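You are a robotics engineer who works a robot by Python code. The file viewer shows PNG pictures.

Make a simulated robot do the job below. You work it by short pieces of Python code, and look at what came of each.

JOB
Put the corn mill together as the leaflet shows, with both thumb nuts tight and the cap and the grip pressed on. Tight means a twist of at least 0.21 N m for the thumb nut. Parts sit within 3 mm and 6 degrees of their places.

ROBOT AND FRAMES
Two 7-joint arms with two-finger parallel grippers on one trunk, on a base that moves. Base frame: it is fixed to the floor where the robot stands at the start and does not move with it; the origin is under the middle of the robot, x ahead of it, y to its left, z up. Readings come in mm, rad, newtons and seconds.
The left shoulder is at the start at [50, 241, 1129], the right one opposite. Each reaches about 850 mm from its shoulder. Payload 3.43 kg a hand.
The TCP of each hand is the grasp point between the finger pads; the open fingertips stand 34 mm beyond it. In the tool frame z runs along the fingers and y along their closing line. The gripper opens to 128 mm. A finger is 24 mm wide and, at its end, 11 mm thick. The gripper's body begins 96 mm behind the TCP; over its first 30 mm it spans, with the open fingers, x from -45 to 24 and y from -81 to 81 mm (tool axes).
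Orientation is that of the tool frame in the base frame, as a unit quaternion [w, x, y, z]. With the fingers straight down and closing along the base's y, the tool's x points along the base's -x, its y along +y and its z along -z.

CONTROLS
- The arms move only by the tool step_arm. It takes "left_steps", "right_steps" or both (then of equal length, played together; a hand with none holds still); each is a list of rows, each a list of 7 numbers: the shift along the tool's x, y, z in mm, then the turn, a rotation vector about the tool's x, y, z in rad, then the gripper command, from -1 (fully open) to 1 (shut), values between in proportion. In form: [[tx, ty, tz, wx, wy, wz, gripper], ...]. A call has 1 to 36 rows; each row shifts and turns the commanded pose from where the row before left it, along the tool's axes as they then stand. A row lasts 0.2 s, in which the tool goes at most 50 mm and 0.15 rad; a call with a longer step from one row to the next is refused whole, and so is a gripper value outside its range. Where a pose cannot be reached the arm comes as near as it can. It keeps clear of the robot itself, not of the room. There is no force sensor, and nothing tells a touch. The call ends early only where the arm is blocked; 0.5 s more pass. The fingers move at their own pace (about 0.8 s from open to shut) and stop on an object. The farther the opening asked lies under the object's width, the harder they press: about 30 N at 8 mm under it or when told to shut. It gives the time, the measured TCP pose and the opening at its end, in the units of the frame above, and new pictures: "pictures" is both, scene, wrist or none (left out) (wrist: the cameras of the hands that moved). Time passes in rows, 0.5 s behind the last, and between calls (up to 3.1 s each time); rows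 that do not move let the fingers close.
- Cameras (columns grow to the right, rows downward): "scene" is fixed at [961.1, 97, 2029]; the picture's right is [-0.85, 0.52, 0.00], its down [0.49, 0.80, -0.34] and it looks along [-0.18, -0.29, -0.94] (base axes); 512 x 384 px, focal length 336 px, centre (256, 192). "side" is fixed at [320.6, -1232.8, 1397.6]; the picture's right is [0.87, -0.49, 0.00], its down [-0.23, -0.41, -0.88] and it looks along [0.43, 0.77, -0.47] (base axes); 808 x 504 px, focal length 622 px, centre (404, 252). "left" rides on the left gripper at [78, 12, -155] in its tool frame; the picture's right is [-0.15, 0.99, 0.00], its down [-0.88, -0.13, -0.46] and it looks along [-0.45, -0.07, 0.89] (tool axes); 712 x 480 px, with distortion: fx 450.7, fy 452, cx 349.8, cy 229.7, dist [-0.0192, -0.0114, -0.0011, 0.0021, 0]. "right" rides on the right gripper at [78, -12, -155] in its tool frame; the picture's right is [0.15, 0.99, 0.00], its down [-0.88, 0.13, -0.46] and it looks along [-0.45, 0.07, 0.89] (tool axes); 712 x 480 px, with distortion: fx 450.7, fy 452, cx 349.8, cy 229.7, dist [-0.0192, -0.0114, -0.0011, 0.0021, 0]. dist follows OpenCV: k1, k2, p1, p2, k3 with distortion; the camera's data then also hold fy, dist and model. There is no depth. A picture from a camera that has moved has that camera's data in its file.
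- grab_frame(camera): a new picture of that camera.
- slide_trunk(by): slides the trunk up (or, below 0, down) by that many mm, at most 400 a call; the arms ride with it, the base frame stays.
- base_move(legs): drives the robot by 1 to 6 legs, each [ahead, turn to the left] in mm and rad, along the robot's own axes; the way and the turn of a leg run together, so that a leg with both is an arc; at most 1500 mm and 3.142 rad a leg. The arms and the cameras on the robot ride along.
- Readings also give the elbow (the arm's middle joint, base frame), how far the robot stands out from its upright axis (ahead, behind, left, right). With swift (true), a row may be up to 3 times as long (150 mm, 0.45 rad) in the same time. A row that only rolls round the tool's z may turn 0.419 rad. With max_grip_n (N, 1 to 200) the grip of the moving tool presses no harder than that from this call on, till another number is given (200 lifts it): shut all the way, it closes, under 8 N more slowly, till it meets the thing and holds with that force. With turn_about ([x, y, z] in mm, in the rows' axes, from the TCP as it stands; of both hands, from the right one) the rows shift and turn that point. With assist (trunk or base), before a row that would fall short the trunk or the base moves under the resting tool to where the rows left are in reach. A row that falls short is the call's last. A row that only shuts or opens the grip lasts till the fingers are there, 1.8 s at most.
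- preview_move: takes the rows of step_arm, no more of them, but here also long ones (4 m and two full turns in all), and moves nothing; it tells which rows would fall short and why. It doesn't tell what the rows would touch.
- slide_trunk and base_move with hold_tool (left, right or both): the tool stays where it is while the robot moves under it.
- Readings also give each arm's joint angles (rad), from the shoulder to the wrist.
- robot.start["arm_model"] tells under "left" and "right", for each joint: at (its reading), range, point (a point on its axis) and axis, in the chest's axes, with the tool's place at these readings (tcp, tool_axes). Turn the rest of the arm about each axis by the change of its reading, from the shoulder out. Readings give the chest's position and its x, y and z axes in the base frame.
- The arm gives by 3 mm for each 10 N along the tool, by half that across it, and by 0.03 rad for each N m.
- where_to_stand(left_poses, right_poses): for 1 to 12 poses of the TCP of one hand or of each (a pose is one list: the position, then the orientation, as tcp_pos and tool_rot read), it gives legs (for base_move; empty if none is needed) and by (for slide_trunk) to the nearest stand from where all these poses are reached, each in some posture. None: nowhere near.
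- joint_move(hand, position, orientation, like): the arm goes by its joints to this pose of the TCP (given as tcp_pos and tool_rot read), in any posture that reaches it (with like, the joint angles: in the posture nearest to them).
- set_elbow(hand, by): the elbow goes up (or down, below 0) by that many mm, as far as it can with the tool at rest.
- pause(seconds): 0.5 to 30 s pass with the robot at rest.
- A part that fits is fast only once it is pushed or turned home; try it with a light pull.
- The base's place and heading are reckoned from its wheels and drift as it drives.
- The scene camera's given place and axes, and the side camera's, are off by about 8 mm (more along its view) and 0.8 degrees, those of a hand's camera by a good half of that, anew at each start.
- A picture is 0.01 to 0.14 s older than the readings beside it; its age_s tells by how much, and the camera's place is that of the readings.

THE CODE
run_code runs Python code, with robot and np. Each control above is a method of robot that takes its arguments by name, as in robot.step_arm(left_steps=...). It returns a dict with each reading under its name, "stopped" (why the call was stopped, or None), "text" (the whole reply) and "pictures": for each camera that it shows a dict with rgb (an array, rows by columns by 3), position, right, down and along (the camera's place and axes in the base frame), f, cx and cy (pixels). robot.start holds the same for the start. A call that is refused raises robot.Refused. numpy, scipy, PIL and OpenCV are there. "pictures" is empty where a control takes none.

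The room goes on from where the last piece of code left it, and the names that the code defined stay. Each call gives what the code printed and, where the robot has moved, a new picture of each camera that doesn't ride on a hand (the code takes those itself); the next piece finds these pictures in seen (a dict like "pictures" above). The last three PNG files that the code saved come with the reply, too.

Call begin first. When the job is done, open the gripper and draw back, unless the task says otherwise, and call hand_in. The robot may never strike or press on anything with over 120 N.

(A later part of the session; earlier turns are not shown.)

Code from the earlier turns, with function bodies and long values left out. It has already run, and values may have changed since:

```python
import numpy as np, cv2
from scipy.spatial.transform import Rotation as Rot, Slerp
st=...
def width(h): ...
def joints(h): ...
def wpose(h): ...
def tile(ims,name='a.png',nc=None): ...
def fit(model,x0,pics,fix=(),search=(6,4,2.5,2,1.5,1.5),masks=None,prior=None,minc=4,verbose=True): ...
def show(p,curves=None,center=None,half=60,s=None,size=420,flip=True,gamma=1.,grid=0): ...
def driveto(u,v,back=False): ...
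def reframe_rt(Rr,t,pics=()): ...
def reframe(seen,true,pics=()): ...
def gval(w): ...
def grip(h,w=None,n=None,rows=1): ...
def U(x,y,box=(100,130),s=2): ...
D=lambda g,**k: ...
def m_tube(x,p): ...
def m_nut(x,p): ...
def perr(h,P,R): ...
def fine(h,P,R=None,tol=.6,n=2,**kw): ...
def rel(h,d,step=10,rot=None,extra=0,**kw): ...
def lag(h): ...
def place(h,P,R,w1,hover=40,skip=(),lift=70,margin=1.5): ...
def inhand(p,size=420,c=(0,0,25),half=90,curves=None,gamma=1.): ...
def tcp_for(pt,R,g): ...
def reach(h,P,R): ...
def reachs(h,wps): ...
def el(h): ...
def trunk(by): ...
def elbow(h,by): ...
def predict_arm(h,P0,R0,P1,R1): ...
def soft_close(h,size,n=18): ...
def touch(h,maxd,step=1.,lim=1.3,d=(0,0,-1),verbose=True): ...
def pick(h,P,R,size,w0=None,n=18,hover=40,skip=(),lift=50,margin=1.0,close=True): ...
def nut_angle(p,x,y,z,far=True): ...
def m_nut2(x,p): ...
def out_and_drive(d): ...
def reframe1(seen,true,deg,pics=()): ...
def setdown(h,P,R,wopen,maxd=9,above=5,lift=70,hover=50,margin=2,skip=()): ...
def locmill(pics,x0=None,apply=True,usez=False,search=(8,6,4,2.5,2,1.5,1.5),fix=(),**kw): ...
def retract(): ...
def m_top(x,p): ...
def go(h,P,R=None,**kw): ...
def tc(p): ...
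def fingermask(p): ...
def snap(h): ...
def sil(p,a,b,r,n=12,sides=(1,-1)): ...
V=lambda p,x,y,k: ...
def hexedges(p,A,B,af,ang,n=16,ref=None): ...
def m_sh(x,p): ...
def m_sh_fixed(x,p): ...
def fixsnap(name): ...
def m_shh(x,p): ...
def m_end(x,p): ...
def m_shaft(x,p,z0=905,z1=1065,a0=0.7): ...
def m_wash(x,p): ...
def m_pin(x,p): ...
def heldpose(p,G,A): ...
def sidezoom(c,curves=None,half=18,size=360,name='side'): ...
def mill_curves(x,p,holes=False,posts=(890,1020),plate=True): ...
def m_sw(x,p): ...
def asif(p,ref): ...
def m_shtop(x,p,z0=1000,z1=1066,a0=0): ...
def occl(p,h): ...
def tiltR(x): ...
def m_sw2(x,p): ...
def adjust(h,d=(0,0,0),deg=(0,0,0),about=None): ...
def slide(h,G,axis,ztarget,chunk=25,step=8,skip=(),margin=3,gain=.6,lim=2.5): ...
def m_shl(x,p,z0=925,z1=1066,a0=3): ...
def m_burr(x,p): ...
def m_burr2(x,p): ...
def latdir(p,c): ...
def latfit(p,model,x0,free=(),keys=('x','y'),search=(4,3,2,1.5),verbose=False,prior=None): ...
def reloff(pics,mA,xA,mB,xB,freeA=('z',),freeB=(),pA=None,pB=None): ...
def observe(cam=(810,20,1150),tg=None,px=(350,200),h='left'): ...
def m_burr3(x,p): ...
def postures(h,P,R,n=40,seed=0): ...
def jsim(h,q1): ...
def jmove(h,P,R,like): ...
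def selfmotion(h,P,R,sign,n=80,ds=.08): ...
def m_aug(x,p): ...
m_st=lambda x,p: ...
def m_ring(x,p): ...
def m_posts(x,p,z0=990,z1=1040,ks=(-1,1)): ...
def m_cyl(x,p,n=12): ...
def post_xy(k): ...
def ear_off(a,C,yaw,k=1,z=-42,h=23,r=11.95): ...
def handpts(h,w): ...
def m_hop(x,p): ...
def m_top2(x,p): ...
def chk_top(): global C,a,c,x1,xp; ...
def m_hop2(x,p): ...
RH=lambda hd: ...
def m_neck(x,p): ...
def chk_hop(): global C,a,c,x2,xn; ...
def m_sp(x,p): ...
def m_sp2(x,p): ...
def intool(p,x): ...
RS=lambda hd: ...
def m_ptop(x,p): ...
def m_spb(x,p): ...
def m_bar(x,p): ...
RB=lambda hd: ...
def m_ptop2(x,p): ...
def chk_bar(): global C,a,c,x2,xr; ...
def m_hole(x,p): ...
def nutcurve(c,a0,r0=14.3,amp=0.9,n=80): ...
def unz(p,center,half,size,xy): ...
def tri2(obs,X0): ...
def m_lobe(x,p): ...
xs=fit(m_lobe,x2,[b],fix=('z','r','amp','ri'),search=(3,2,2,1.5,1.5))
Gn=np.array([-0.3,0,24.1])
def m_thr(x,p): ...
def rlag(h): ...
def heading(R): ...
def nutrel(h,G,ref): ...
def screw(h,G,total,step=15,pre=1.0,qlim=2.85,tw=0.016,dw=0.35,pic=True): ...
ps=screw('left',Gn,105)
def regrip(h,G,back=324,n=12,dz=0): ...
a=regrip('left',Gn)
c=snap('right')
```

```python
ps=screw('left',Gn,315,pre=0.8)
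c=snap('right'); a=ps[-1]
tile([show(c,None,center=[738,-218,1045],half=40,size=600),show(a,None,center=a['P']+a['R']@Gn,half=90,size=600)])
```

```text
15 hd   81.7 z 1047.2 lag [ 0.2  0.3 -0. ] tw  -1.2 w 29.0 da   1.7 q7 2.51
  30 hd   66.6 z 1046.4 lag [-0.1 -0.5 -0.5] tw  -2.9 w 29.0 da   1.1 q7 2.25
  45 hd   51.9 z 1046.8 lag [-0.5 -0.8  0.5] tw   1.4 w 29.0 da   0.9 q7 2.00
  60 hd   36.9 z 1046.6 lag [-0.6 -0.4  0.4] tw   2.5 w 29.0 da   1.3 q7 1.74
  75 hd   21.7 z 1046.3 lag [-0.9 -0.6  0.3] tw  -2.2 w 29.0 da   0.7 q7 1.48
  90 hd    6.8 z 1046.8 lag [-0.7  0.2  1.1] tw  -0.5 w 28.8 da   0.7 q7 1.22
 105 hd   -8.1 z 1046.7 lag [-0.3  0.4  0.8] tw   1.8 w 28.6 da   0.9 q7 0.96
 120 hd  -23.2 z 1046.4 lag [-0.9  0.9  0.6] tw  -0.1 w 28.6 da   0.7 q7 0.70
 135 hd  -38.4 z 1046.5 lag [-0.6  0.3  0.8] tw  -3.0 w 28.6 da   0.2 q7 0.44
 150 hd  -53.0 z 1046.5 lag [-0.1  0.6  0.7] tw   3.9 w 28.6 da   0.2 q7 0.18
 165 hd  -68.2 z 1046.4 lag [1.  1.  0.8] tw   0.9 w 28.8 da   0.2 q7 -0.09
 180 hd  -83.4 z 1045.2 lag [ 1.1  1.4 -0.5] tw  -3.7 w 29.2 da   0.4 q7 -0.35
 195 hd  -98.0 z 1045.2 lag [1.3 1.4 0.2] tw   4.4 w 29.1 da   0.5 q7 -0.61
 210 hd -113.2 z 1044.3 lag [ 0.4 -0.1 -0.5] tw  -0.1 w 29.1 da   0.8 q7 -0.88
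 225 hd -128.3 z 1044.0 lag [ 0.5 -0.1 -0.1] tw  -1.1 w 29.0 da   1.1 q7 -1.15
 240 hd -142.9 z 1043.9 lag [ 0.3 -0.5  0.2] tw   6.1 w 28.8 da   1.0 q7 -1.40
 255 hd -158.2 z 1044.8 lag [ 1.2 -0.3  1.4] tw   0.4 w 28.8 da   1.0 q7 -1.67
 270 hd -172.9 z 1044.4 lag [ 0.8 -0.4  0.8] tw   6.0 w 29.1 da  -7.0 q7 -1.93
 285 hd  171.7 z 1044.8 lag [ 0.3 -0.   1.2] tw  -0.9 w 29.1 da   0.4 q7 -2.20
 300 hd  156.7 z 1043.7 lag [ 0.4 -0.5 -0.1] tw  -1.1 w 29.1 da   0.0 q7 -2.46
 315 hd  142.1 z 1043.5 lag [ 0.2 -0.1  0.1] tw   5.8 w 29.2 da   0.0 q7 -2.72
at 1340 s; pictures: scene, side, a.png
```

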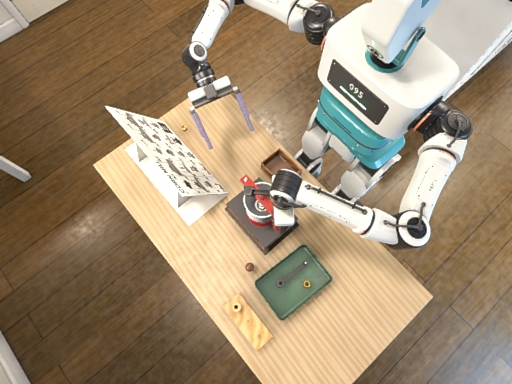

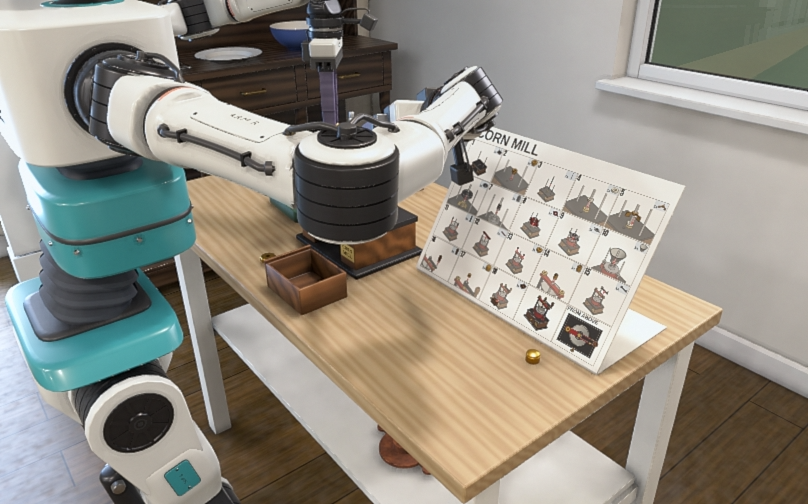

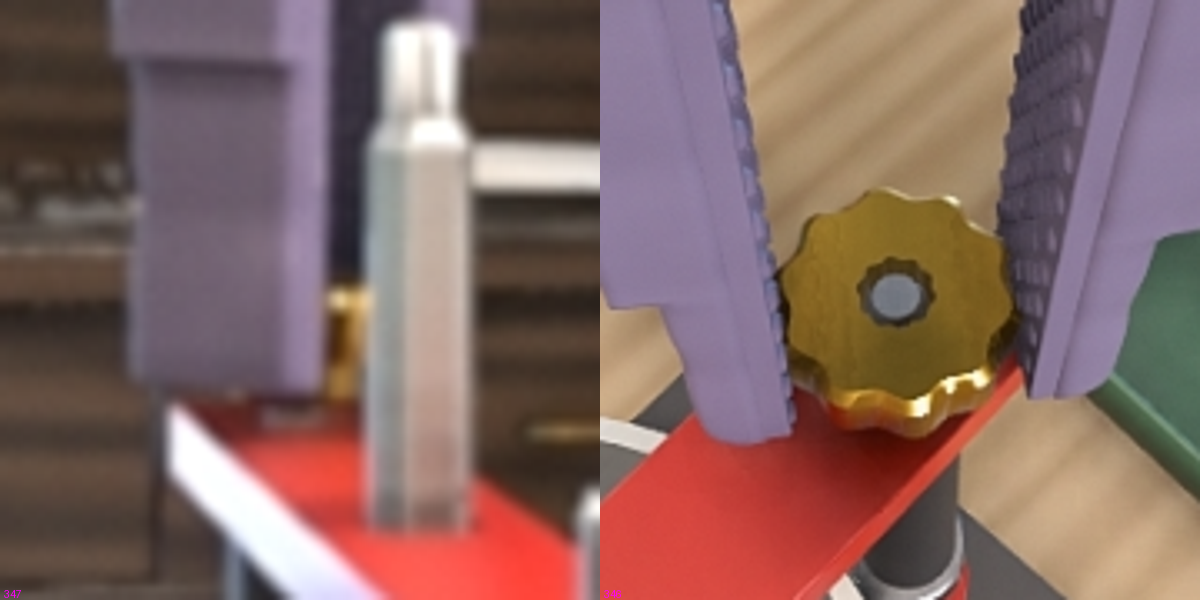

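```python
def screw(h,G,total,step=15,pitch=1.4,qlim=2.85,tw=0.016,dw=0.6,pic=True):
    done=0; w0=width(h); out=[]
    while done<total-1e-6:
        q=joints(h)[6]
        if q-np.radians(step)<-qlim: print('joint end'); break
        l=lag(h)
        rel(h,[0.15*l[0],0.15*l[1],-pitch*step/360],5,rot=[0,0,-np.radians(step)]); done+=step
        P,R=wpose(h); l=lag(h); rl=rlag(h); da=0
        if pic:
            try: da,p,x=nutrel(h,G,xs); out.append(p)
            except Exception as e: da=np.nan
        print('%4d hd %6.1f z %6.1f lag %s tw %5.1f w %.1f da %5.1f q7 %.2f'%(done,heading(R),(P+R@G)[2],np.round(l,1),rl[2]*1000,width(h),da,joints(h)[6]))
        if abs(rl[2])>tw or abs(width(h)-w0)>dw: print('stop'); break
    return out
a=regrip('left',Gn,back=324-0,dz=2.6) if joints('left')[6]+np.radians(324)<2.95 else regrip('left',Gn,back=288,dz=2.6)
c0=snap('right')
ps=screw('left',Gn,315)
c=snap('right'); a=ps[-1]
tile([show(c0,None,center=[738,-218,1045],half=40,size=600),show(c,None,center=[738,-218,1045],half=40,size=600),show(a,None,center=a['P']+a['R']@Gn,half=90,size=600)])
```

```text
before close: da 0.5 [-0.17 -0.62 24.08] q7 2.923
closed 28.9 da -0.4 [-0.18  0.23 24.1 ] [-0.3  -0.11  1.01]
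  15 hd   91.6 z 1047.2 lag [-0.6 -0.1  1.2] tw   5.2 w 28.9 da  -1.0 q7 2.68
  30 hd   76.1 z 1047.2 lag [-0.4 -0.5  1.2] tw  -2.2 w 28.9 da  -1.1 q7 2.41
  45 hd   61.2 z 1046.9 lag [-0.3 -0.4  1. ] tw  -2.0 w 28.9 da  -0.2 q7 2.15
  60 hd   46.5 z 1047.1 lag [-0.  -1.   1.2] tw   3.5 w 28.9 da  -0.0 q7 1.90
  75 hd   31.3 z 1047.4 lag [-0.2 -1.   1.6] tw   0.4 w 28.9 da   0.8 q7 1.64
  90 hd   16.4 z 1047.2 lag [-0.3 -0.8  1.5] tw   2.7 w 28.9 da  -2.9 q7 1.38
 105 hd    1.1 z 1046.9 lag [ 0.1 -0.3  1.2] tw  -2.5 w 28.9 da   0.6 q7 1.12
 120 hd  -13.8 z 1046.5 lag [-0.3 -0.   0.9] tw  -1.0 w 28.9 da   0.6 q7 0.87
 135 hd  -28.5 z 1046.4 lag [-0.5  0.2  0.9] tw   3.3 w 28.9 da   0.6 q7 0.61
 150 hd  -43.4 z 1047.2 lag [-1.2  0.2  1.7] tw   5.0 w 28.9 da   0.5 q7 0.35
 165 hd  -58.6 z 1047.2 lag [-1.   0.4  1.8] tw   1.9 w 28.9 da   0.6 q7 0.09
 180 hd  -73.8 z 1047.3 lag [-0.8  0.5  1.9] tw  -1.3 w 28.9 da   0.2 q7 -0.18
 195 hd  -89.0 z 1047.3 lag [-0.7  0.6  2. ] tw  -5.0 w 28.8 da   0.2 q7 -0.45
 210 hd -103.7 z 1046.8 lag [-1.5 -0.4  1.6] tw   0.7 w 28.9 da  -0.2 q7 -0.71
 225 hd -118.3 z 1046.9 lag [-1.2 -0.   1.7] tw   7.4 w 28.9 da  -0.6 q7 -0.96
 240 hd -133.8 z 1047.3 lag [-0.8 -0.1  2.2] tw  -0.9 w 28.9 da  -0.7 q7 -1.24
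 255 hd -148.6 z 1047.2 lag [-0.8 -0.   2.1] tw   2.8 w 28.7 da  -0.3 q7 -1.50
 270 hd -163.4 z 1047.2 lag [-0.8 -0.   2.1] tw   5.0 w 28.7 da   0.3 q7 -1.76
 285 hd -179.0 z 1047.0 lag [-0.1  0.2  2. ] tw  -4.5 w 28.7 da   0.2 q7 -2.03
 300 hd  166.6 z 1047.2 lag [0.2 0.5 2.3] tw   4.9 w 28.7 da   0.9 q7 -2.29
 315 hd  151.1 z 1047.0 lag [0.2 0.2 2.1] tw  -3.0 w 28.7 da   0.4 q7 -2.56
at 1375 s; pictures: scene, side, a.png
```

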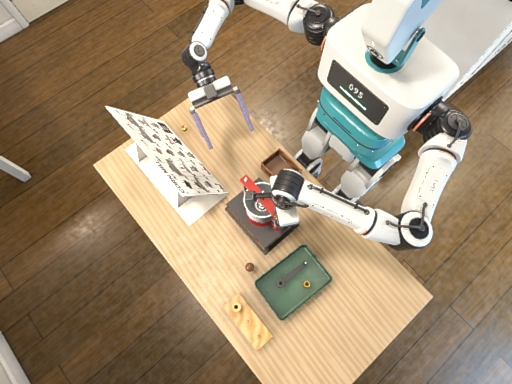

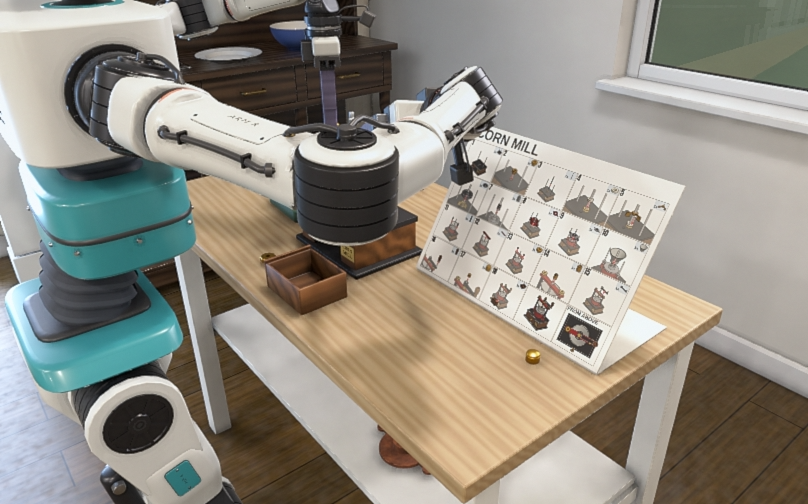

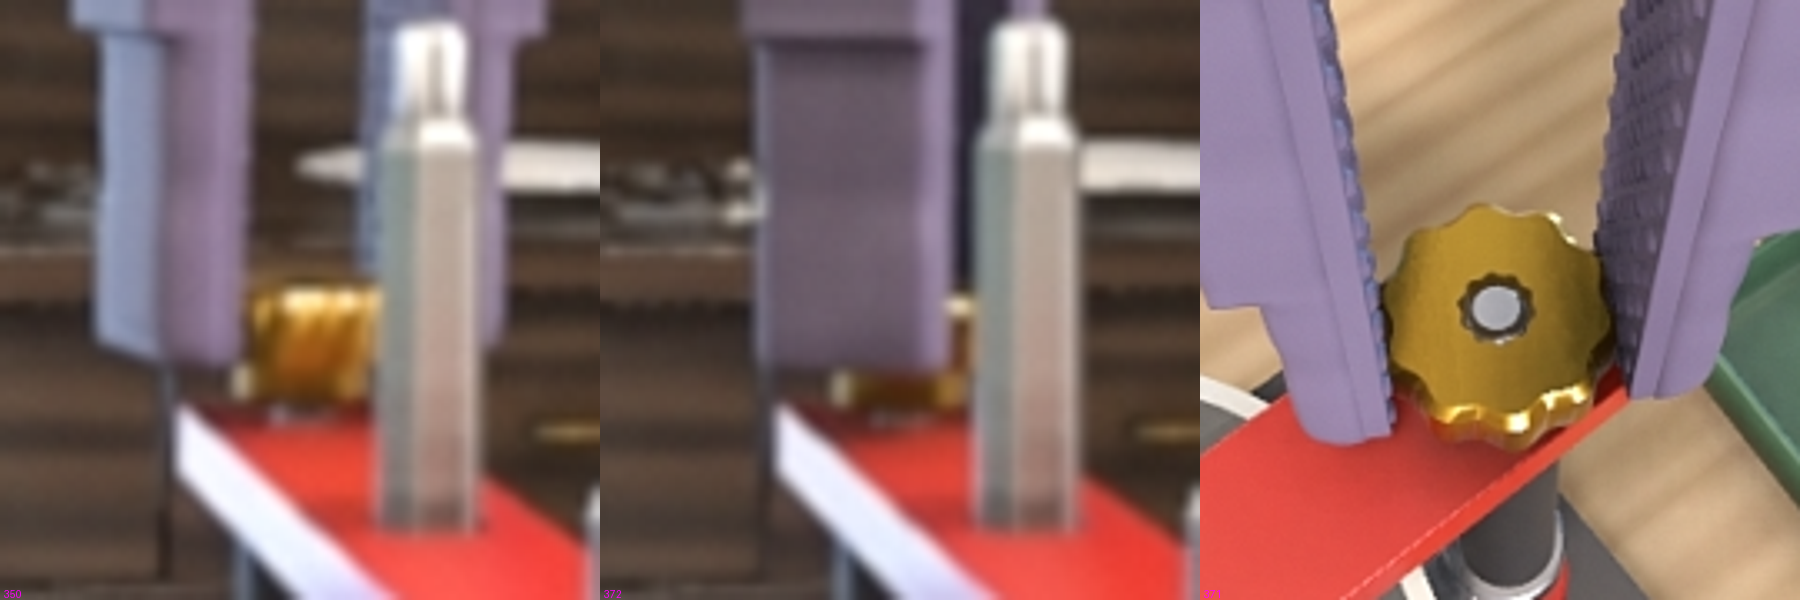

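```python
a=regrip('left',Gn,back=288,dz=-1.2)
c0=snap('right')
ps=screw('left',Gn,300,pitch=1.25)
c=snap('right'); a=ps[-1]
tile([show(c0,None,center=[738,-218,1045],half=40,size=600),show(c,None,center=[738,-218,1045],half=40,size=600),show(a,None,center=a['P']+a['R']@Gn,half=90,size=600)])
```

```text
before close: da 12.4 [ 0.13 -0.01 24.1 ] q7 2.464
Traceback (most recent call last):
  File "code196", line 1, in <module>
    a=regrip('left',Gn,back=288,dz=-1.2)
  File "code193", line 9, in regrip
    else: raise RuntimeError('check')
          ^^^^^^^^^^^^^^^^^^^^^^^^^^^
RuntimeError: check
at 1387 s; pictures: scene, side
```

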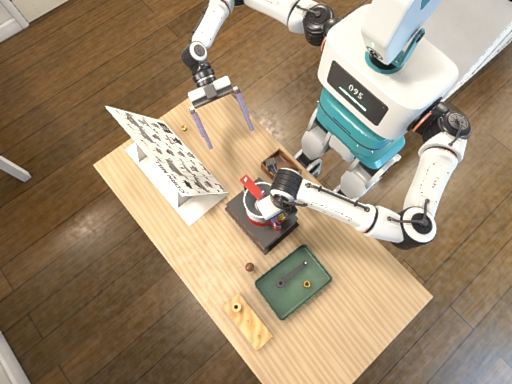

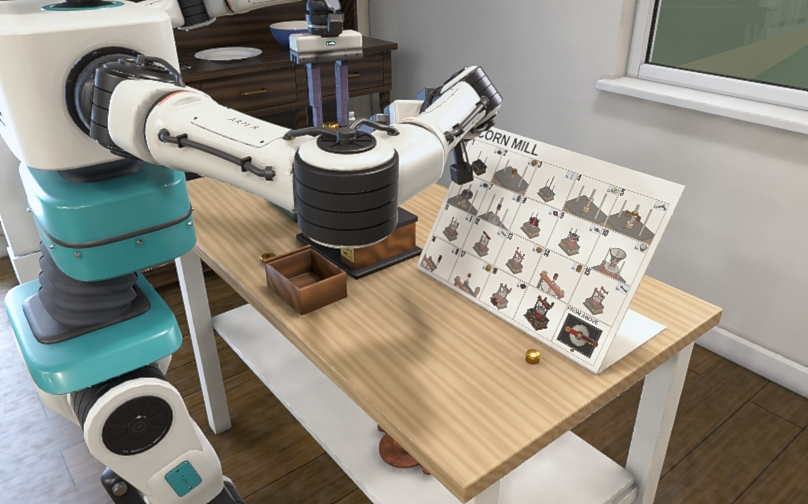

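```python
da,p,x=nutrel('left',Gn,xs); C=p['P']+p['R']@Gn; hd=heading(p['R'])
x2=fit(m_lobe,dict(xs,x=C[0],y=C[1],z=C[2],a=hd),[p],fix=('z','r','amp','ri'),search=(2,2,1.5,1.5)); print(da,hd,intool(p,x2))
tile([show(p,m_lobe(x,p),center=C,half=60,size=700),show(p,m_lobe(x2,p),center=C,half=60,size=700)])
```

```text
x=737.71 y=-217.37 z=1049.60 a=80.25(±2.33) r=14.05 amp=0.68 ri=4.58 | inl 39/89 rms 0.50
13.171675248336435 79.63366237222836 [-0.14 -0.   24.1 ]
at 1387 s; pictures: a.png
```

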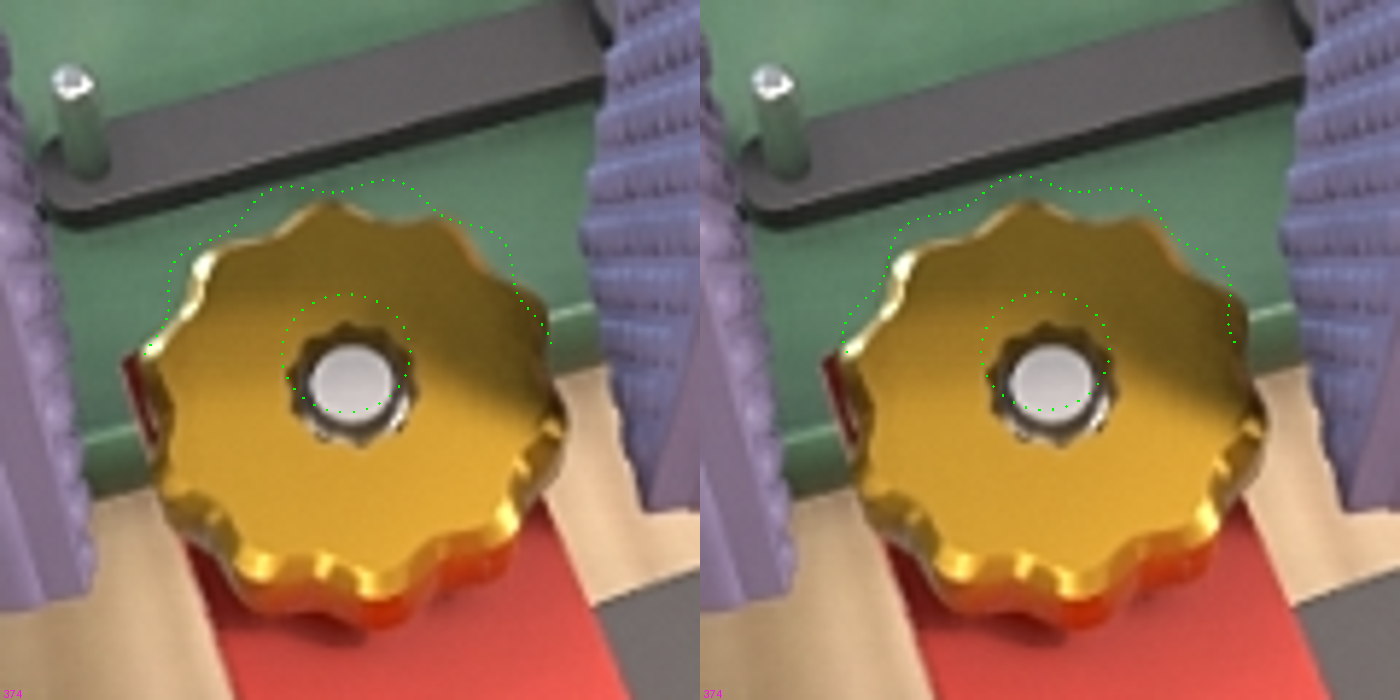

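```python
print(lag('left'))
rel('left',[0,0,-4.8],3)
da,p,x=nutrel('left',Gn,xs); print(da,intool(p,x),p['P']+p['R']@Gn,lag('left'))
soft_close('left',29,12); da,a0,x=nutrel('left',Gn,xs); print('closed',width('left'),da,intool(a0,x),lag('left'))
c0=snap('right')
ps=screw('left',Gn,300,pitch=1.25)
c=snap('right'); a=ps[-1]
tile([show(c0,None,center=[738,-218,1045],half=40,size=600),show(c,None,center=[738,-218,1045],half=40,size=600),show(a,None,center=a['P']+a['R']@Gn,half=90,size=600)])
```

```text
[0.02 0.6  3.69]
0.18746029727492441 [ 0.02 -0.85 24.09] [ 738.24 -217.28 1044.6 ] [0.28 0.55 3.75]
closed 29.1 -0.35311023939921427 [-0.29 -0.06 24.1 ] [0.85 1.1  2.76]
  15 hd   64.4 z 1043.8 lag [0.7 0.5 2.9] tw   2.6 w 29.0 da  -0.8 q7 2.20
  30 hd   49.3 z 1043.3 lag [0.7 0.2 2.4] tw   0.5 w 29.0 da  -0.8 q7 1.94
  45 hd   34.7 z 1042.9 lag [ 0.2 -0.1  2.1] tw   7.0 w 29.0 da  -0.3 q7 1.69
  60 hd   19.5 z 1043.2 lag [0.3 0.  2.4] tw   3.6 w 29.0 da  -0.3 q7 1.43
  75 hd    4.7 z 1043.7 lag [ 0.5 -1.3  3.1] tw   7.3 w 29.0 da  -0.2 q7 1.17
  90 hd  -10.4 z 1043.6 lag [ 0.2 -1.   2.9] tw   5.5 w 29.0 da   0.4 q7 0.91
 105 hd  -25.8 z 1043.7 lag [ 0.3 -0.9  3.2] tw  -1.0 w 29.0 da   0.2 q7 0.64
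 120 hd  -40.4 z 1043.6 lag [-0.2 -1.1  3.1] tw   5.1 w 29.0 da   0.3 q7 0.39
 135 hd  -55.5 z 1043.7 lag [ 0.1 -1.   3.2] tw   3.8 w 29.0 da   0.0 q7 0.13
 150 hd  -70.8 z 1043.4 lag [-0.1 -0.7  3. ] tw  -0.8 w 29.0 da   0.7 q7 -0.14
 165 hd  -85.7 z 1044.4 lag [-0.4  0.2  4.1] tw   1.1 w 29.0 da   0.3 q7 -0.39
 180 hd -100.5 z 1044.7 lag [-0.9  0.4  4.4] tw   3.7 w 29.0 da   0.5 q7 -0.65
 195 hd -115.8 z 1045.0 lag [-0.7  0.5  4.7] tw  -2.1 w 29.0 da   0.7 q7 -0.92
 210 hd -130.6 z 1044.9 lag [-0.7  0.7  4.7] tw   2.9 w 29.0 da   1.2 q7 -1.18
 225 hd -145.5 z 1044.6 lag [-0.4  0.3  4.4] tw   4.0 w 29.0 da   0.6 q7 -1.44
 240 hd -160.6 z 1044.7 lag [-0.4  0.4  4.6] tw   2.8 w 29.0 da   0.8 q7 -1.70
 255 hd -175.7 z 1043.4 lag [-0.6  0.1  3.3] tw   0.9 w 29.0 da   0.5 q7 -1.97
 270 hd  169.4 z 1043.0 lag [-0.7  0.2  2.9] tw   2.3 w 29.0 da   0.6 q7 -2.22
 285 hd  154.2 z 1043.2 lag [-0.3  0.4  3.2] tw  -0.6 w 29.0 da  -0.5 q7 -2.49
 300 hd  139.4 z 1042.8 lag [-0.3  0.4  2.9] tw   1.5 w 29.0 da   0.9 q7 -2.75
at 1409 s; pictures: scene, side, a.png
```

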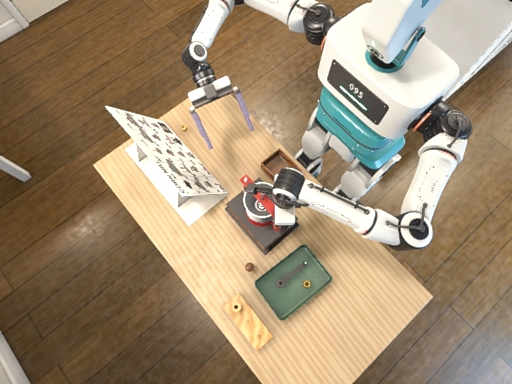

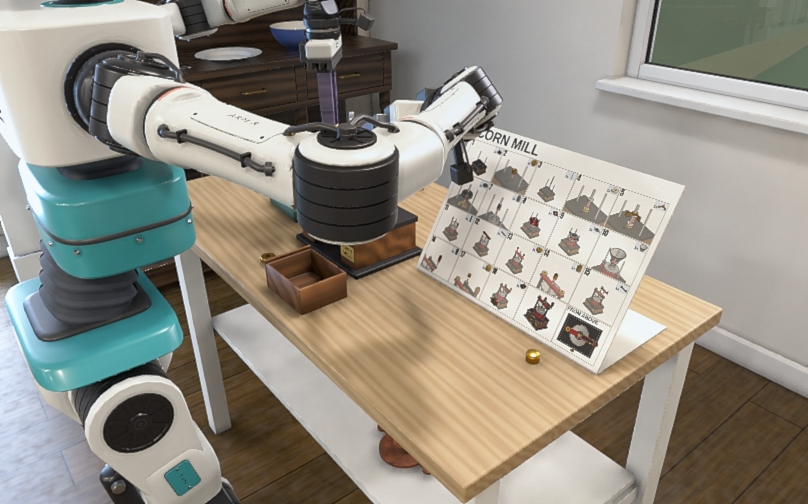

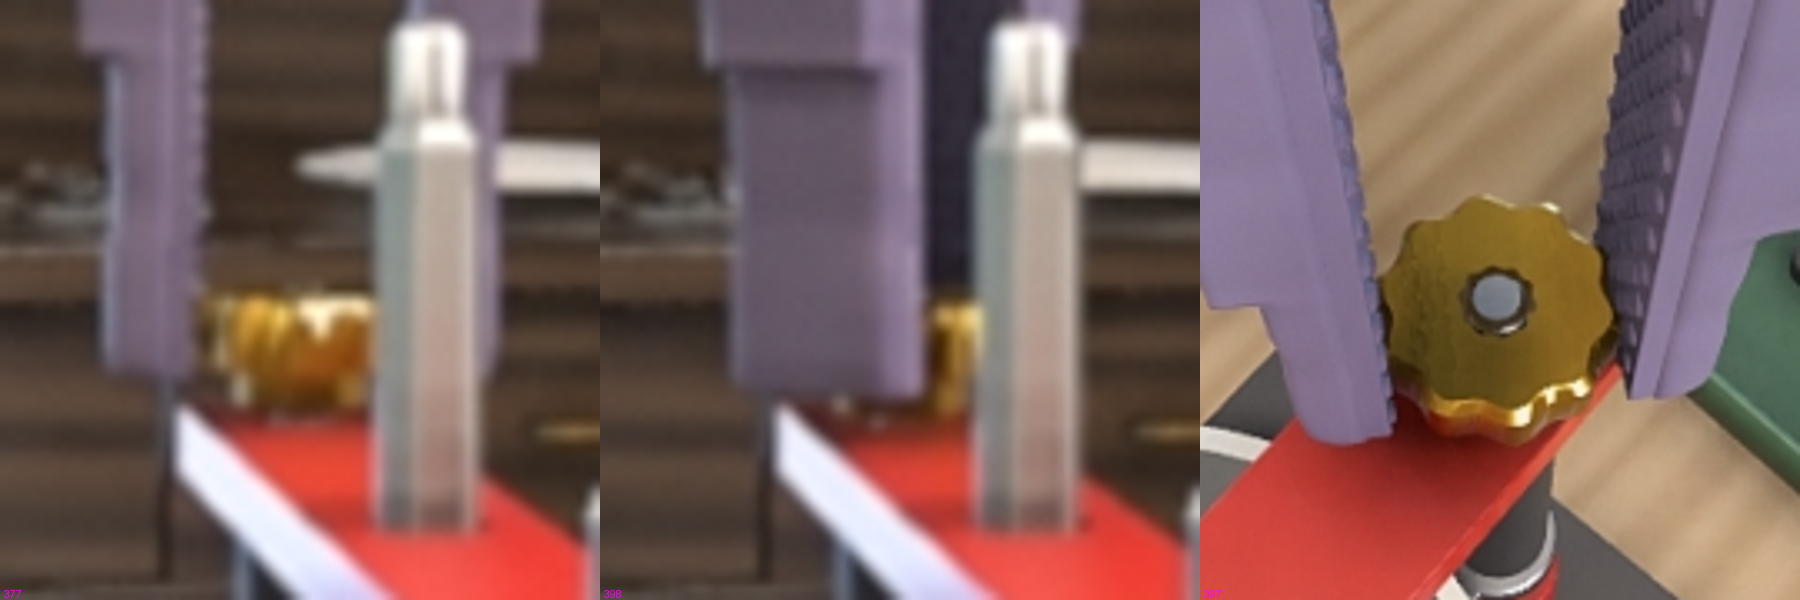

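```python
def regrip(h,G,back=324,n=12,dz=0):
    grip(h,None,6); grip(h,39)
    if width(h)<36: grip(h,39)
    assert width(h)>36
    for k in range(3): rel(h,[0,0,dz/3],5,rot=[0,0,np.radians(back/3)])
    da,p,x=nutrel(h,G,xs); g=intool(p,x); print('before close: da %.1f'%da,g,'q7',joints(h)[6],p['P']+p['R']@G)
    if abs(da)<8 and np.hypot(g[0]-G[0],g[1]-G[1])<1.8:
        d=p['R']@np.array([0.4*(g[0]-G[0]),g[1]-G[1],0]); rel(h,d,3,rot=[0,0,np.radians(0.5*da)])
    else:
        tile([show(p,m_lobe(x,p),center=p['P']+p['R']@G,half=60,size=700)]); raise RuntimeError('check')
    soft_close(h,29,n); da,p,x=nutrel(h,G,xs); print('closed',width(h),'da %.1f'%da,intool(p,x),lag(h)); return p
a=regrip('left',Gn,back=288,dz=0.3)
c0=snap('right')
ps=screw('left',Gn,280,step=10,pitch=1.25,tw=0.014,dw=0.4)
c=snap('right'); a=ps[-1]
tile([show(c0,None,center=[738,-218,1045],half=40,size=600),show(c,None,center=[738,-218,1045],half=40,size=600),show(a,None,center=a['P']+a['R']@Gn,half=90,size=600)])
```

```text
before close: da 0.6 [ 0.69 -0.24 24.11] q7 2.269 [ 738.34 -218.2  1045.68]
closed 28.9 da 0.5 [ 0.27  0.04 24.11] [0.83 0.38 5.76]
  10 hd   58.0 z 1045.7 lag [ 0.4 -0.   5.5] tw   6.4 w 28.7 da   0.5 q7 2.10
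  20 hd   47.8 z 1045.3 lag [0.7 0.1 5.2] tw   3.6 w 28.7 da   0.7 q7 1.92
  30 hd   38.1 z 1045.0 lag [ 0.5 -0.2  4.9] tw   8.5 w 28.7 da   0.7 q7 1.75
  40 hd   27.9 z 1045.3 lag [0.6 0.2 5.2] tw   4.4 w 28.7 da   0.3 q7 1.57
  50 hd   18.2 z 1045.2 lag [0.5 0.2 5.2] tw  10.4 w 28.7 da   0.8 q7 1.40
  60 hd    8.1 z 1045.0 lag [ 0.3 -0.1  5. ] tw   8.2 w 28.7 da   0.6 q7 1.23
  70 hd   -2.2 z 1045.0 lag [-0.6 -0.7  5.1] tw   4.1 w 28.7 da   0.6 q7 1.05
  80 hd  -12.3 z 1045.3 lag [-0.4 -0.4  5.3] tw   2.1 w 28.7 da   0.7 q7 0.87
  90 hd  -22.0 z 1045.2 lag [-0.3 -0.5  5.3] tw   7.8 w 28.7 da   0.6 q7 0.70
 100 hd  -32.3 z 1045.1 lag [-0.4 -0.7  5.3] tw   1.1 w 28.7 da   0.3 q7 0.53
 110 hd  -42.2 z 1045.1 lag [-1.  -0.5  5.2] tw   3.8 w 28.7 da   0.4 q7 0.35
 120 hd  -52.4 z 1045.0 lag [-0.6 -0.1  5.2] tw   0.8 w 28.7 da   0.4 q7 0.18
 130 hd  -62.1 z 1044.9 lag [-0.5 -0.1  5.2] tw   6.0 w 28.7 da   0.8 q7 0.01
 140 hd  -72.3 z 1045.0 lag [-0.3 -0.4  5.3] tw   1.1 w 28.7 da   0.6 q7 -0.17
 150 hd  -82.1 z 1045.1 lag [0.2 0.1 5.4] tw   4.9 w 28.7 da   0.8 q7 -0.34
 160 hd  -92.3 z 1045.2 lag [-0.3  0.4  5.5] tw   1.1 w 28.7 da   0.7 q7 -0.51
 170 hd -102.1 z 1044.1 lag [0.  1.2 4.4] tw   5.5 w 28.7 da   0.3 q7 -0.68
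 180 hd -112.3 z 1044.3 lag [0.2 0.8 4.7] tw   1.8 w 28.7 da   0.7 q7 -0.86
 190 hd -122.1 z 1044.1 lag [-0.1  0.5  4.5] tw   4.8 w 28.7 da  -0.2 q7 -1.03
 200 hd -132.3 z 1044.4 lag [0.2 0.7 4.9] tw   1.6 w 28.7 da  -2.0 q7 -1.21
 210 hd -142.1 z 1043.9 lag [0.8 0.5 4.4] tw   5.4 w 28.7 da  -0.9 q7 -1.38
 220 hd -152.3 z 1043.4 lag [0.4 0.2 4. ] tw   2.2 w 28.7 da  -1.7 q7 -1.55
 230 hd -162.2 z 1043.7 lag [0.5 0.2 4.3] tw   3.7 w 28.7 da  -0.1 q7 -1.73
 240 hd -172.3 z 1043.7 lag [0.4 0.6 4.4] tw   1.9 w 28.7 da   0.8 q7 -1.91
 250 hd  177.9 z 1043.8 lag [0.6 0.3 4.5] tw   4.9 w 28.7 da  -0.3 q7 -2.08
 260 hd  167.7 z 1043.9 lag [0.5 0.3 4.5] tw   1.8 w 28.7 da   1.4 q7 -2.26
 270 hd  158.0 z 1043.6 lag [-0.1  0.   4.4] tw   6.8 w 28.7 da  -0.1 q7 -2.43
 280 hd  148.1 z 1043.9 lag [-0.2  0.   4.6] tw   8.2 w 28.7 da   1.1 q7 -2.60
at 1444 s; pictures: scene, side, a.png
```

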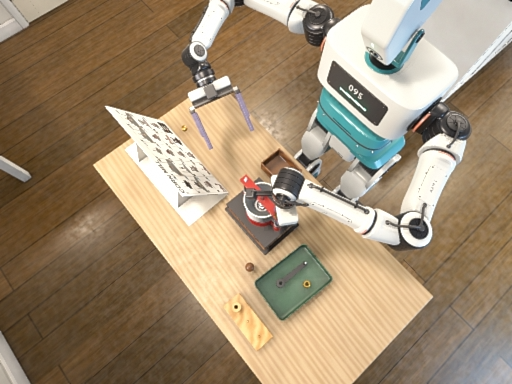

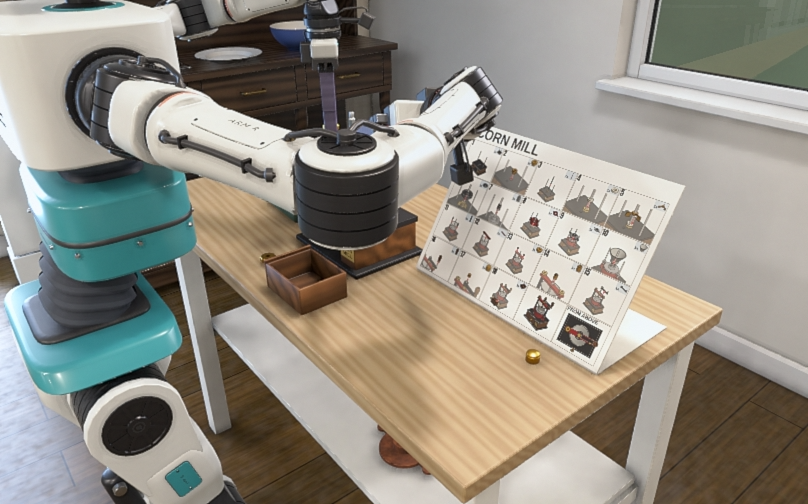

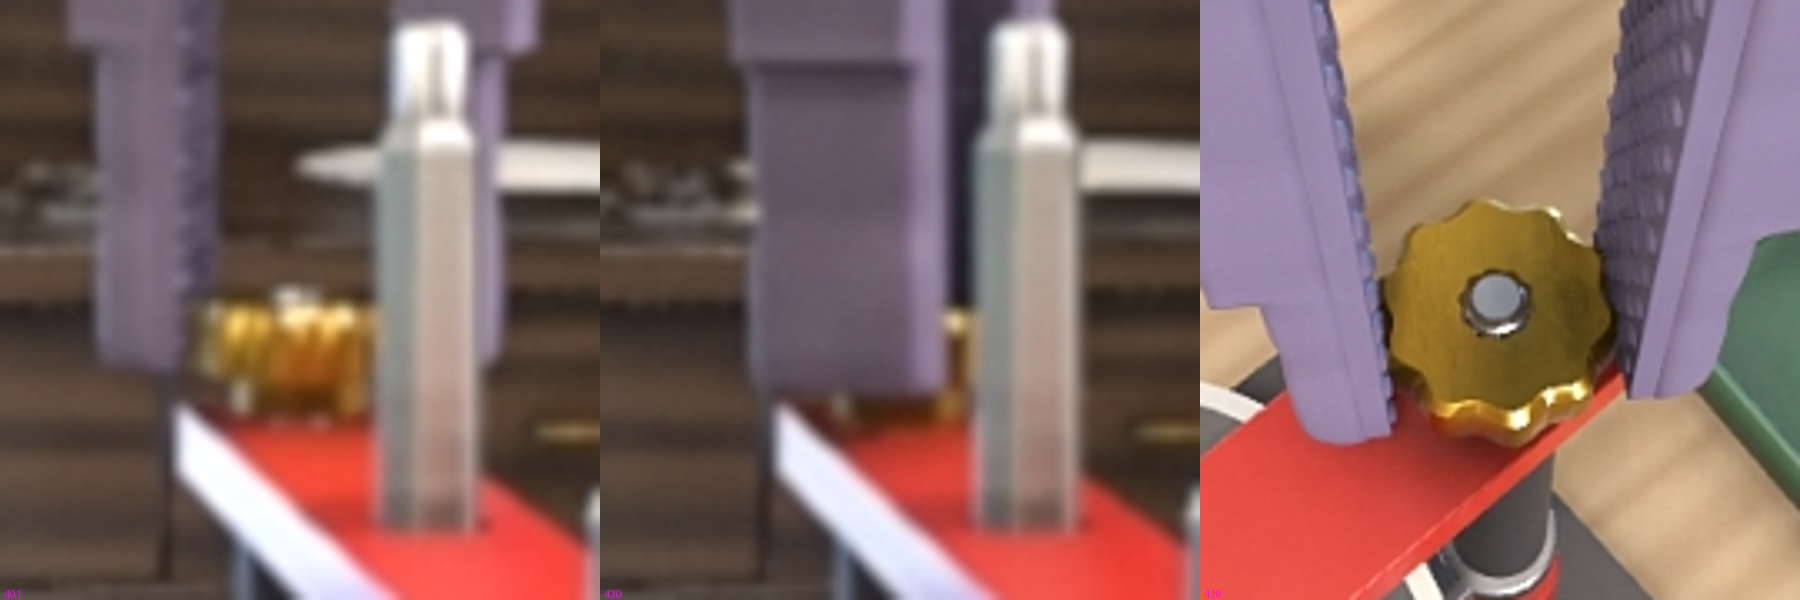

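```python
a=regrip('left',Gn,back=252,dz=-2.5)
c0=snap('right')
ps=screw('left',Gn,240,step=8,pitch=1.0,tw=0.016,dw=0.4)
c=snap('right'); a=ps[-1]
tile([show(c0,None,center=[738,-218,1045],half=40,size=600),show(c,None,center=[738,-218,1045],half=40,size=600),show(a,None,center=a['P']+a['R']@Gn,half=90,size=600)])
```

```text
before close: da 1.3 [-1.27 -0.34 24.08] q7 1.773 [ 738.46 -218.19 1041.28]
closed 28.9 da 0.6 [-1.45 -0.24 24.07] [-0.13 -0.02  4.5 ]
   8 hd   32.5 z 1040.9 lag [-0.1  0.1  4.2] tw   4.2 w 28.9 da  -0.4 q7 1.64
  16 hd   24.8 z 1040.8 lag [-0.1  0.2  4.1] tw  10.0 w 28.9 da   0.1 q7 1.51
  24 hd   16.6 z 1041.0 lag [-0.2 -0.4  4.3] tw   6.7 w 28.9 da   0.2 q7 1.37
  32 hd    8.7 z 1040.9 lag [-0.3 -0.3  4.2] tw   6.9 w 28.9 da  -0.3 q7 1.23
  40 hd    0.7 z 1041.0 lag [-0.1 -0.   4.3] tw   7.8 w 28.9 da  -0.0 q7 1.09
  48 hd   -7.1 z 1040.5 lag [-0.7  0.1  4. ] tw  11.0 w 28.9 da   0.1 q7 0.96
  56 hd  -15.4 z 1040.5 lag [-0.7  0.1  3.9] tw   6.7 w 28.9 da  -0.1 q7 0.82
  64 hd  -23.5 z 1040.7 lag [ 0.4 -0.3  4.2] tw   3.9 w 28.9 da   0.3 q7 0.68
  72 hd  -31.1 z 1040.7 lag [ 0.2 -0.5  4.2] tw  11.7 w 28.9 da   0.5 q7 0.55
  80 hd  -39.5 z 1040.6 lag [ 0.2 -0.4  4.1] tw   5.0 w 28.9 da   0.6 q7 0.40
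  88 hd  -47.2 z 1040.5 lag [ 0.2 -0.4  4. ] tw  10.0 w 28.9 da   0.6 q7 0.27
  96 hd  -55.2 z 1040.5 lag [-0.  -0.4  4.1] tw   9.0 w 28.9 da   0.8 q7 0.13
 104 hd  -63.4 z 1041.5 lag [-0.3 -0.6  5. ] tw   5.6 w 28.9 da   1.3 q7 -0.01
 112 hd  -71.2 z 1041.5 lag [-0.1 -0.5  5.1] tw   9.1 w 29.4 da   2.2 q7 -0.15
stop
at 1469 s; pictures: scene, side, a.png
```

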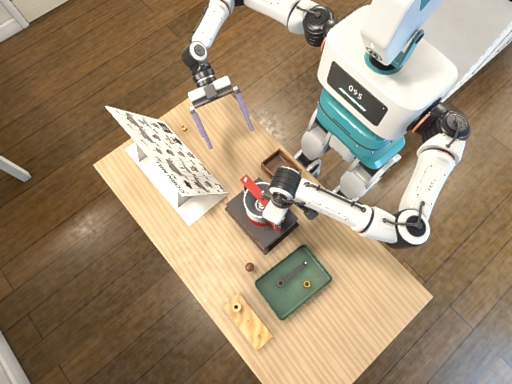

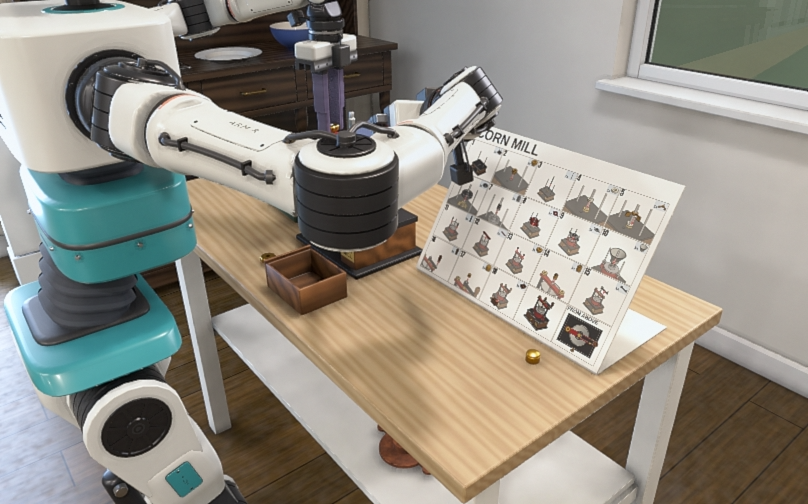

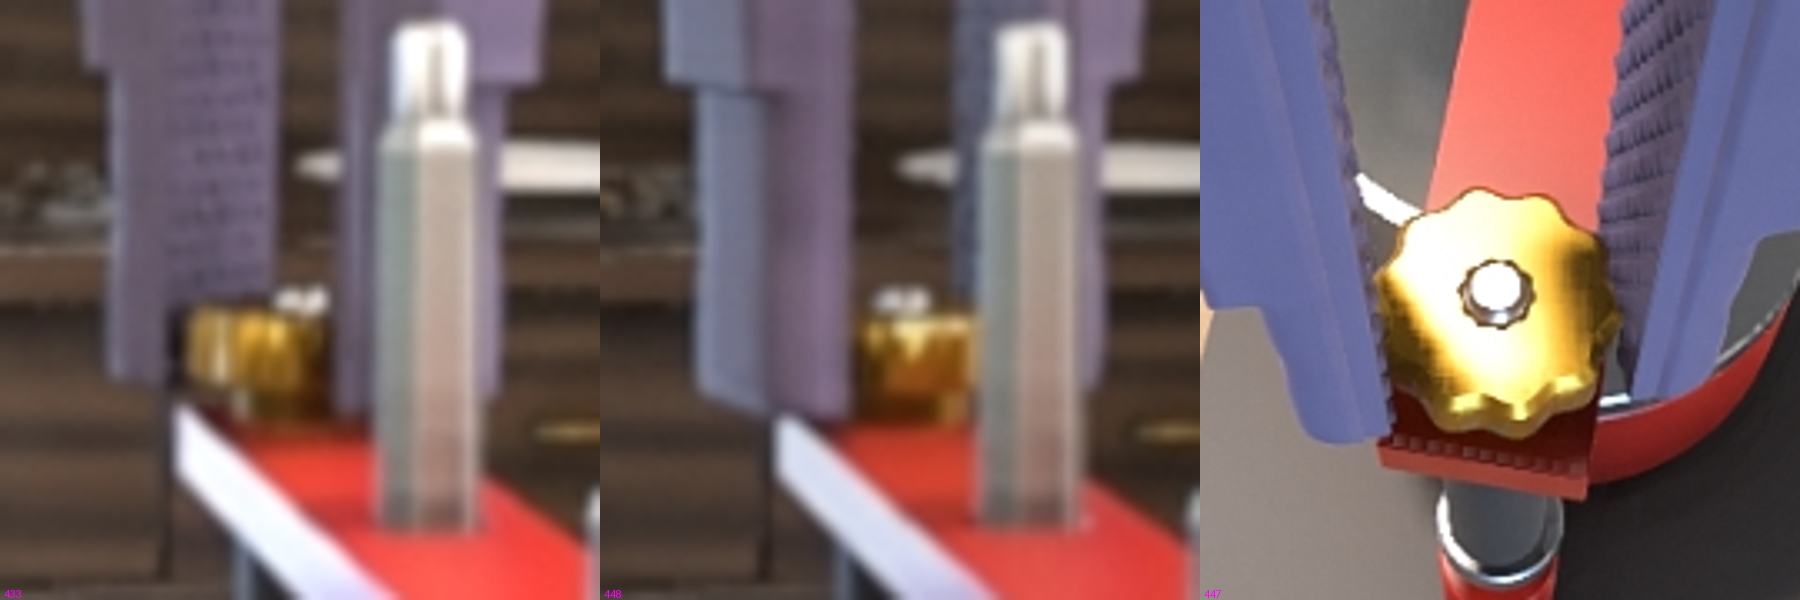

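```python
grip('left',None,25); print(width('left'),rlag('left')[2]*1000,nutrel('left',Gn,xs)[0])
ps=screw('left',Gn,50,step=5,pitch=0.6,tw=0.019,dw=0.45)
c=snap('right'); a=ps[-1]
tile([show(c,None,center=[738,-218,1045],half=40,size=600),show(a,None,center=a['P']+a['R']@Gn,half=90,size=600)])
```

```text
28.8 4.133051306037234 2.557967598631251
   5 hd  -76.1 z 1041.1 lag [-0.2 -0.2  4.7] tw  10.9 w 28.8 da   2.5 q7 -0.23
  10 hd  -81.0 z 1041.4 lag [-0.2 -0.1  5. ] tw  12.3 w 28.8 da   2.4 q7 -0.32
  15 hd  -86.1 z 1041.2 lag [-0.3 -0.2  4.8] tw  10.8 w 28.8 da   3.0 q7 -0.40
  20 hd  -91.1 z 1041.3 lag [-0.1 -0.1  4.9] tw  10.4 w 28.8 da   3.1 q7 -0.49
  25 hd  -96.2 z 1041.3 lag [-0.3 -0.1  4.9] tw   9.9 w 28.8 da   2.6 q7 -0.58
  30 hd -100.9 z 1041.3 lag [-0.4 -0.1  5. ] tw  14.8 w 28.8 da   2.8 q7 -0.66
  35 hd -106.1 z 1041.2 lag [-0.2 -0.1  4.8] tw  10.9 w 28.8 da   2.5 q7 -0.75
  40 hd -111.2 z 1040.6 lag [0.2 0.1 4.3] tw   9.4 w 28.8 da   2.0 q7 -0.84
  45 hd -116.3 z 1040.4 lag [0.2 0.3 4. ] tw   7.0 w 28.8 da   1.1 q7 -0.92
  50 hd -121.3 z 1040.5 lag [0.1 0.2 4.1] tw   8.4 w 28.9 da   2.7 q7 -1.01
at 1475 s; pictures: scene, side, a.png
```

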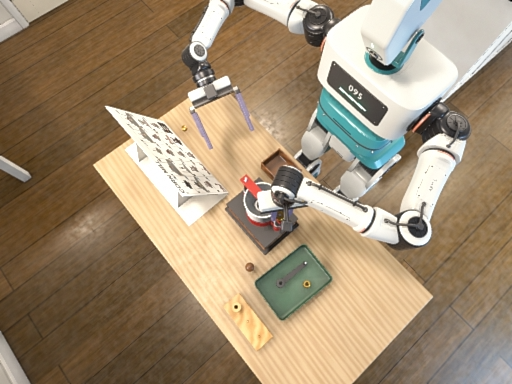

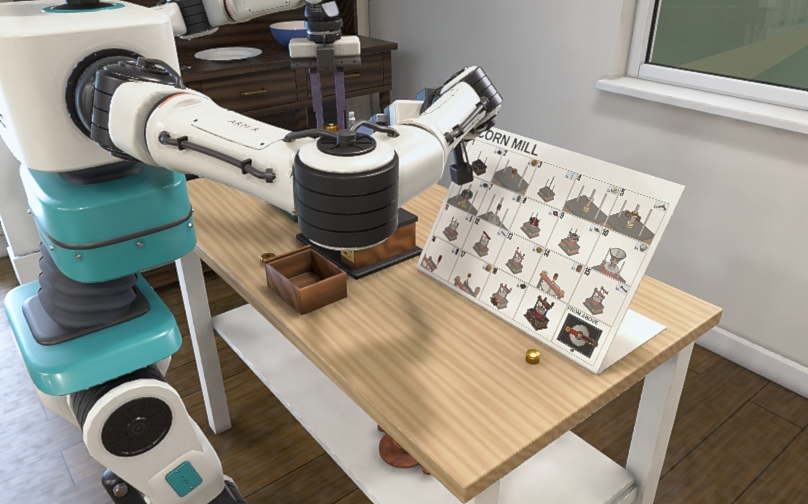

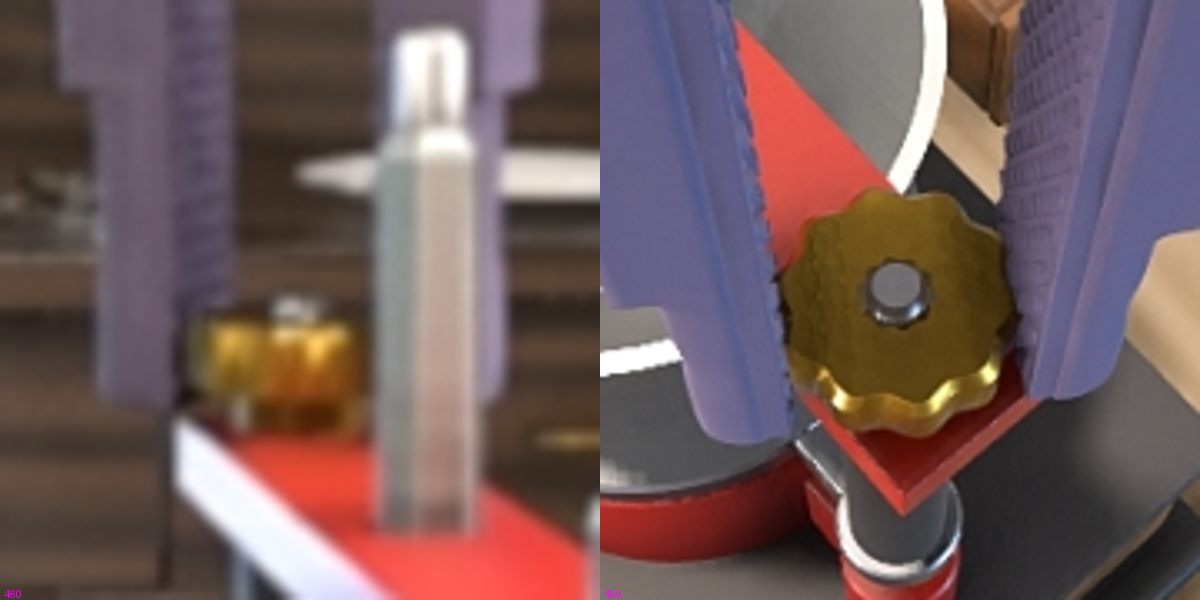

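```python
ps=screw('left',Gn,70,step=5,pitch=0.6,tw=0.019,dw=0.45)
c=snap('right'); a=ps[-1]
tile([show(c,None,center=[738,-218,1045],half=40,size=600),show(a,None,center=a['P']+a['R']@Gn,half=90,size=600)])
```

```text
5 hd -126.1 z 1040.4 lag [0.  0.2 4. ] tw  11.1 w 28.9 da   3.1 q7 -1.09
  10 hd -130.7 z 1040.7 lag [0.3 0.7 4.4] tw  17.8 w 29.1 da   4.7 q7 -1.18
  15 hd -136.0 z 1040.4 lag [0.2 0.7 4. ] tw  12.5 w 29.8 da  10.6 q7 -1.27
stop
at 1477 s; pictures: scene, side, a.png
```

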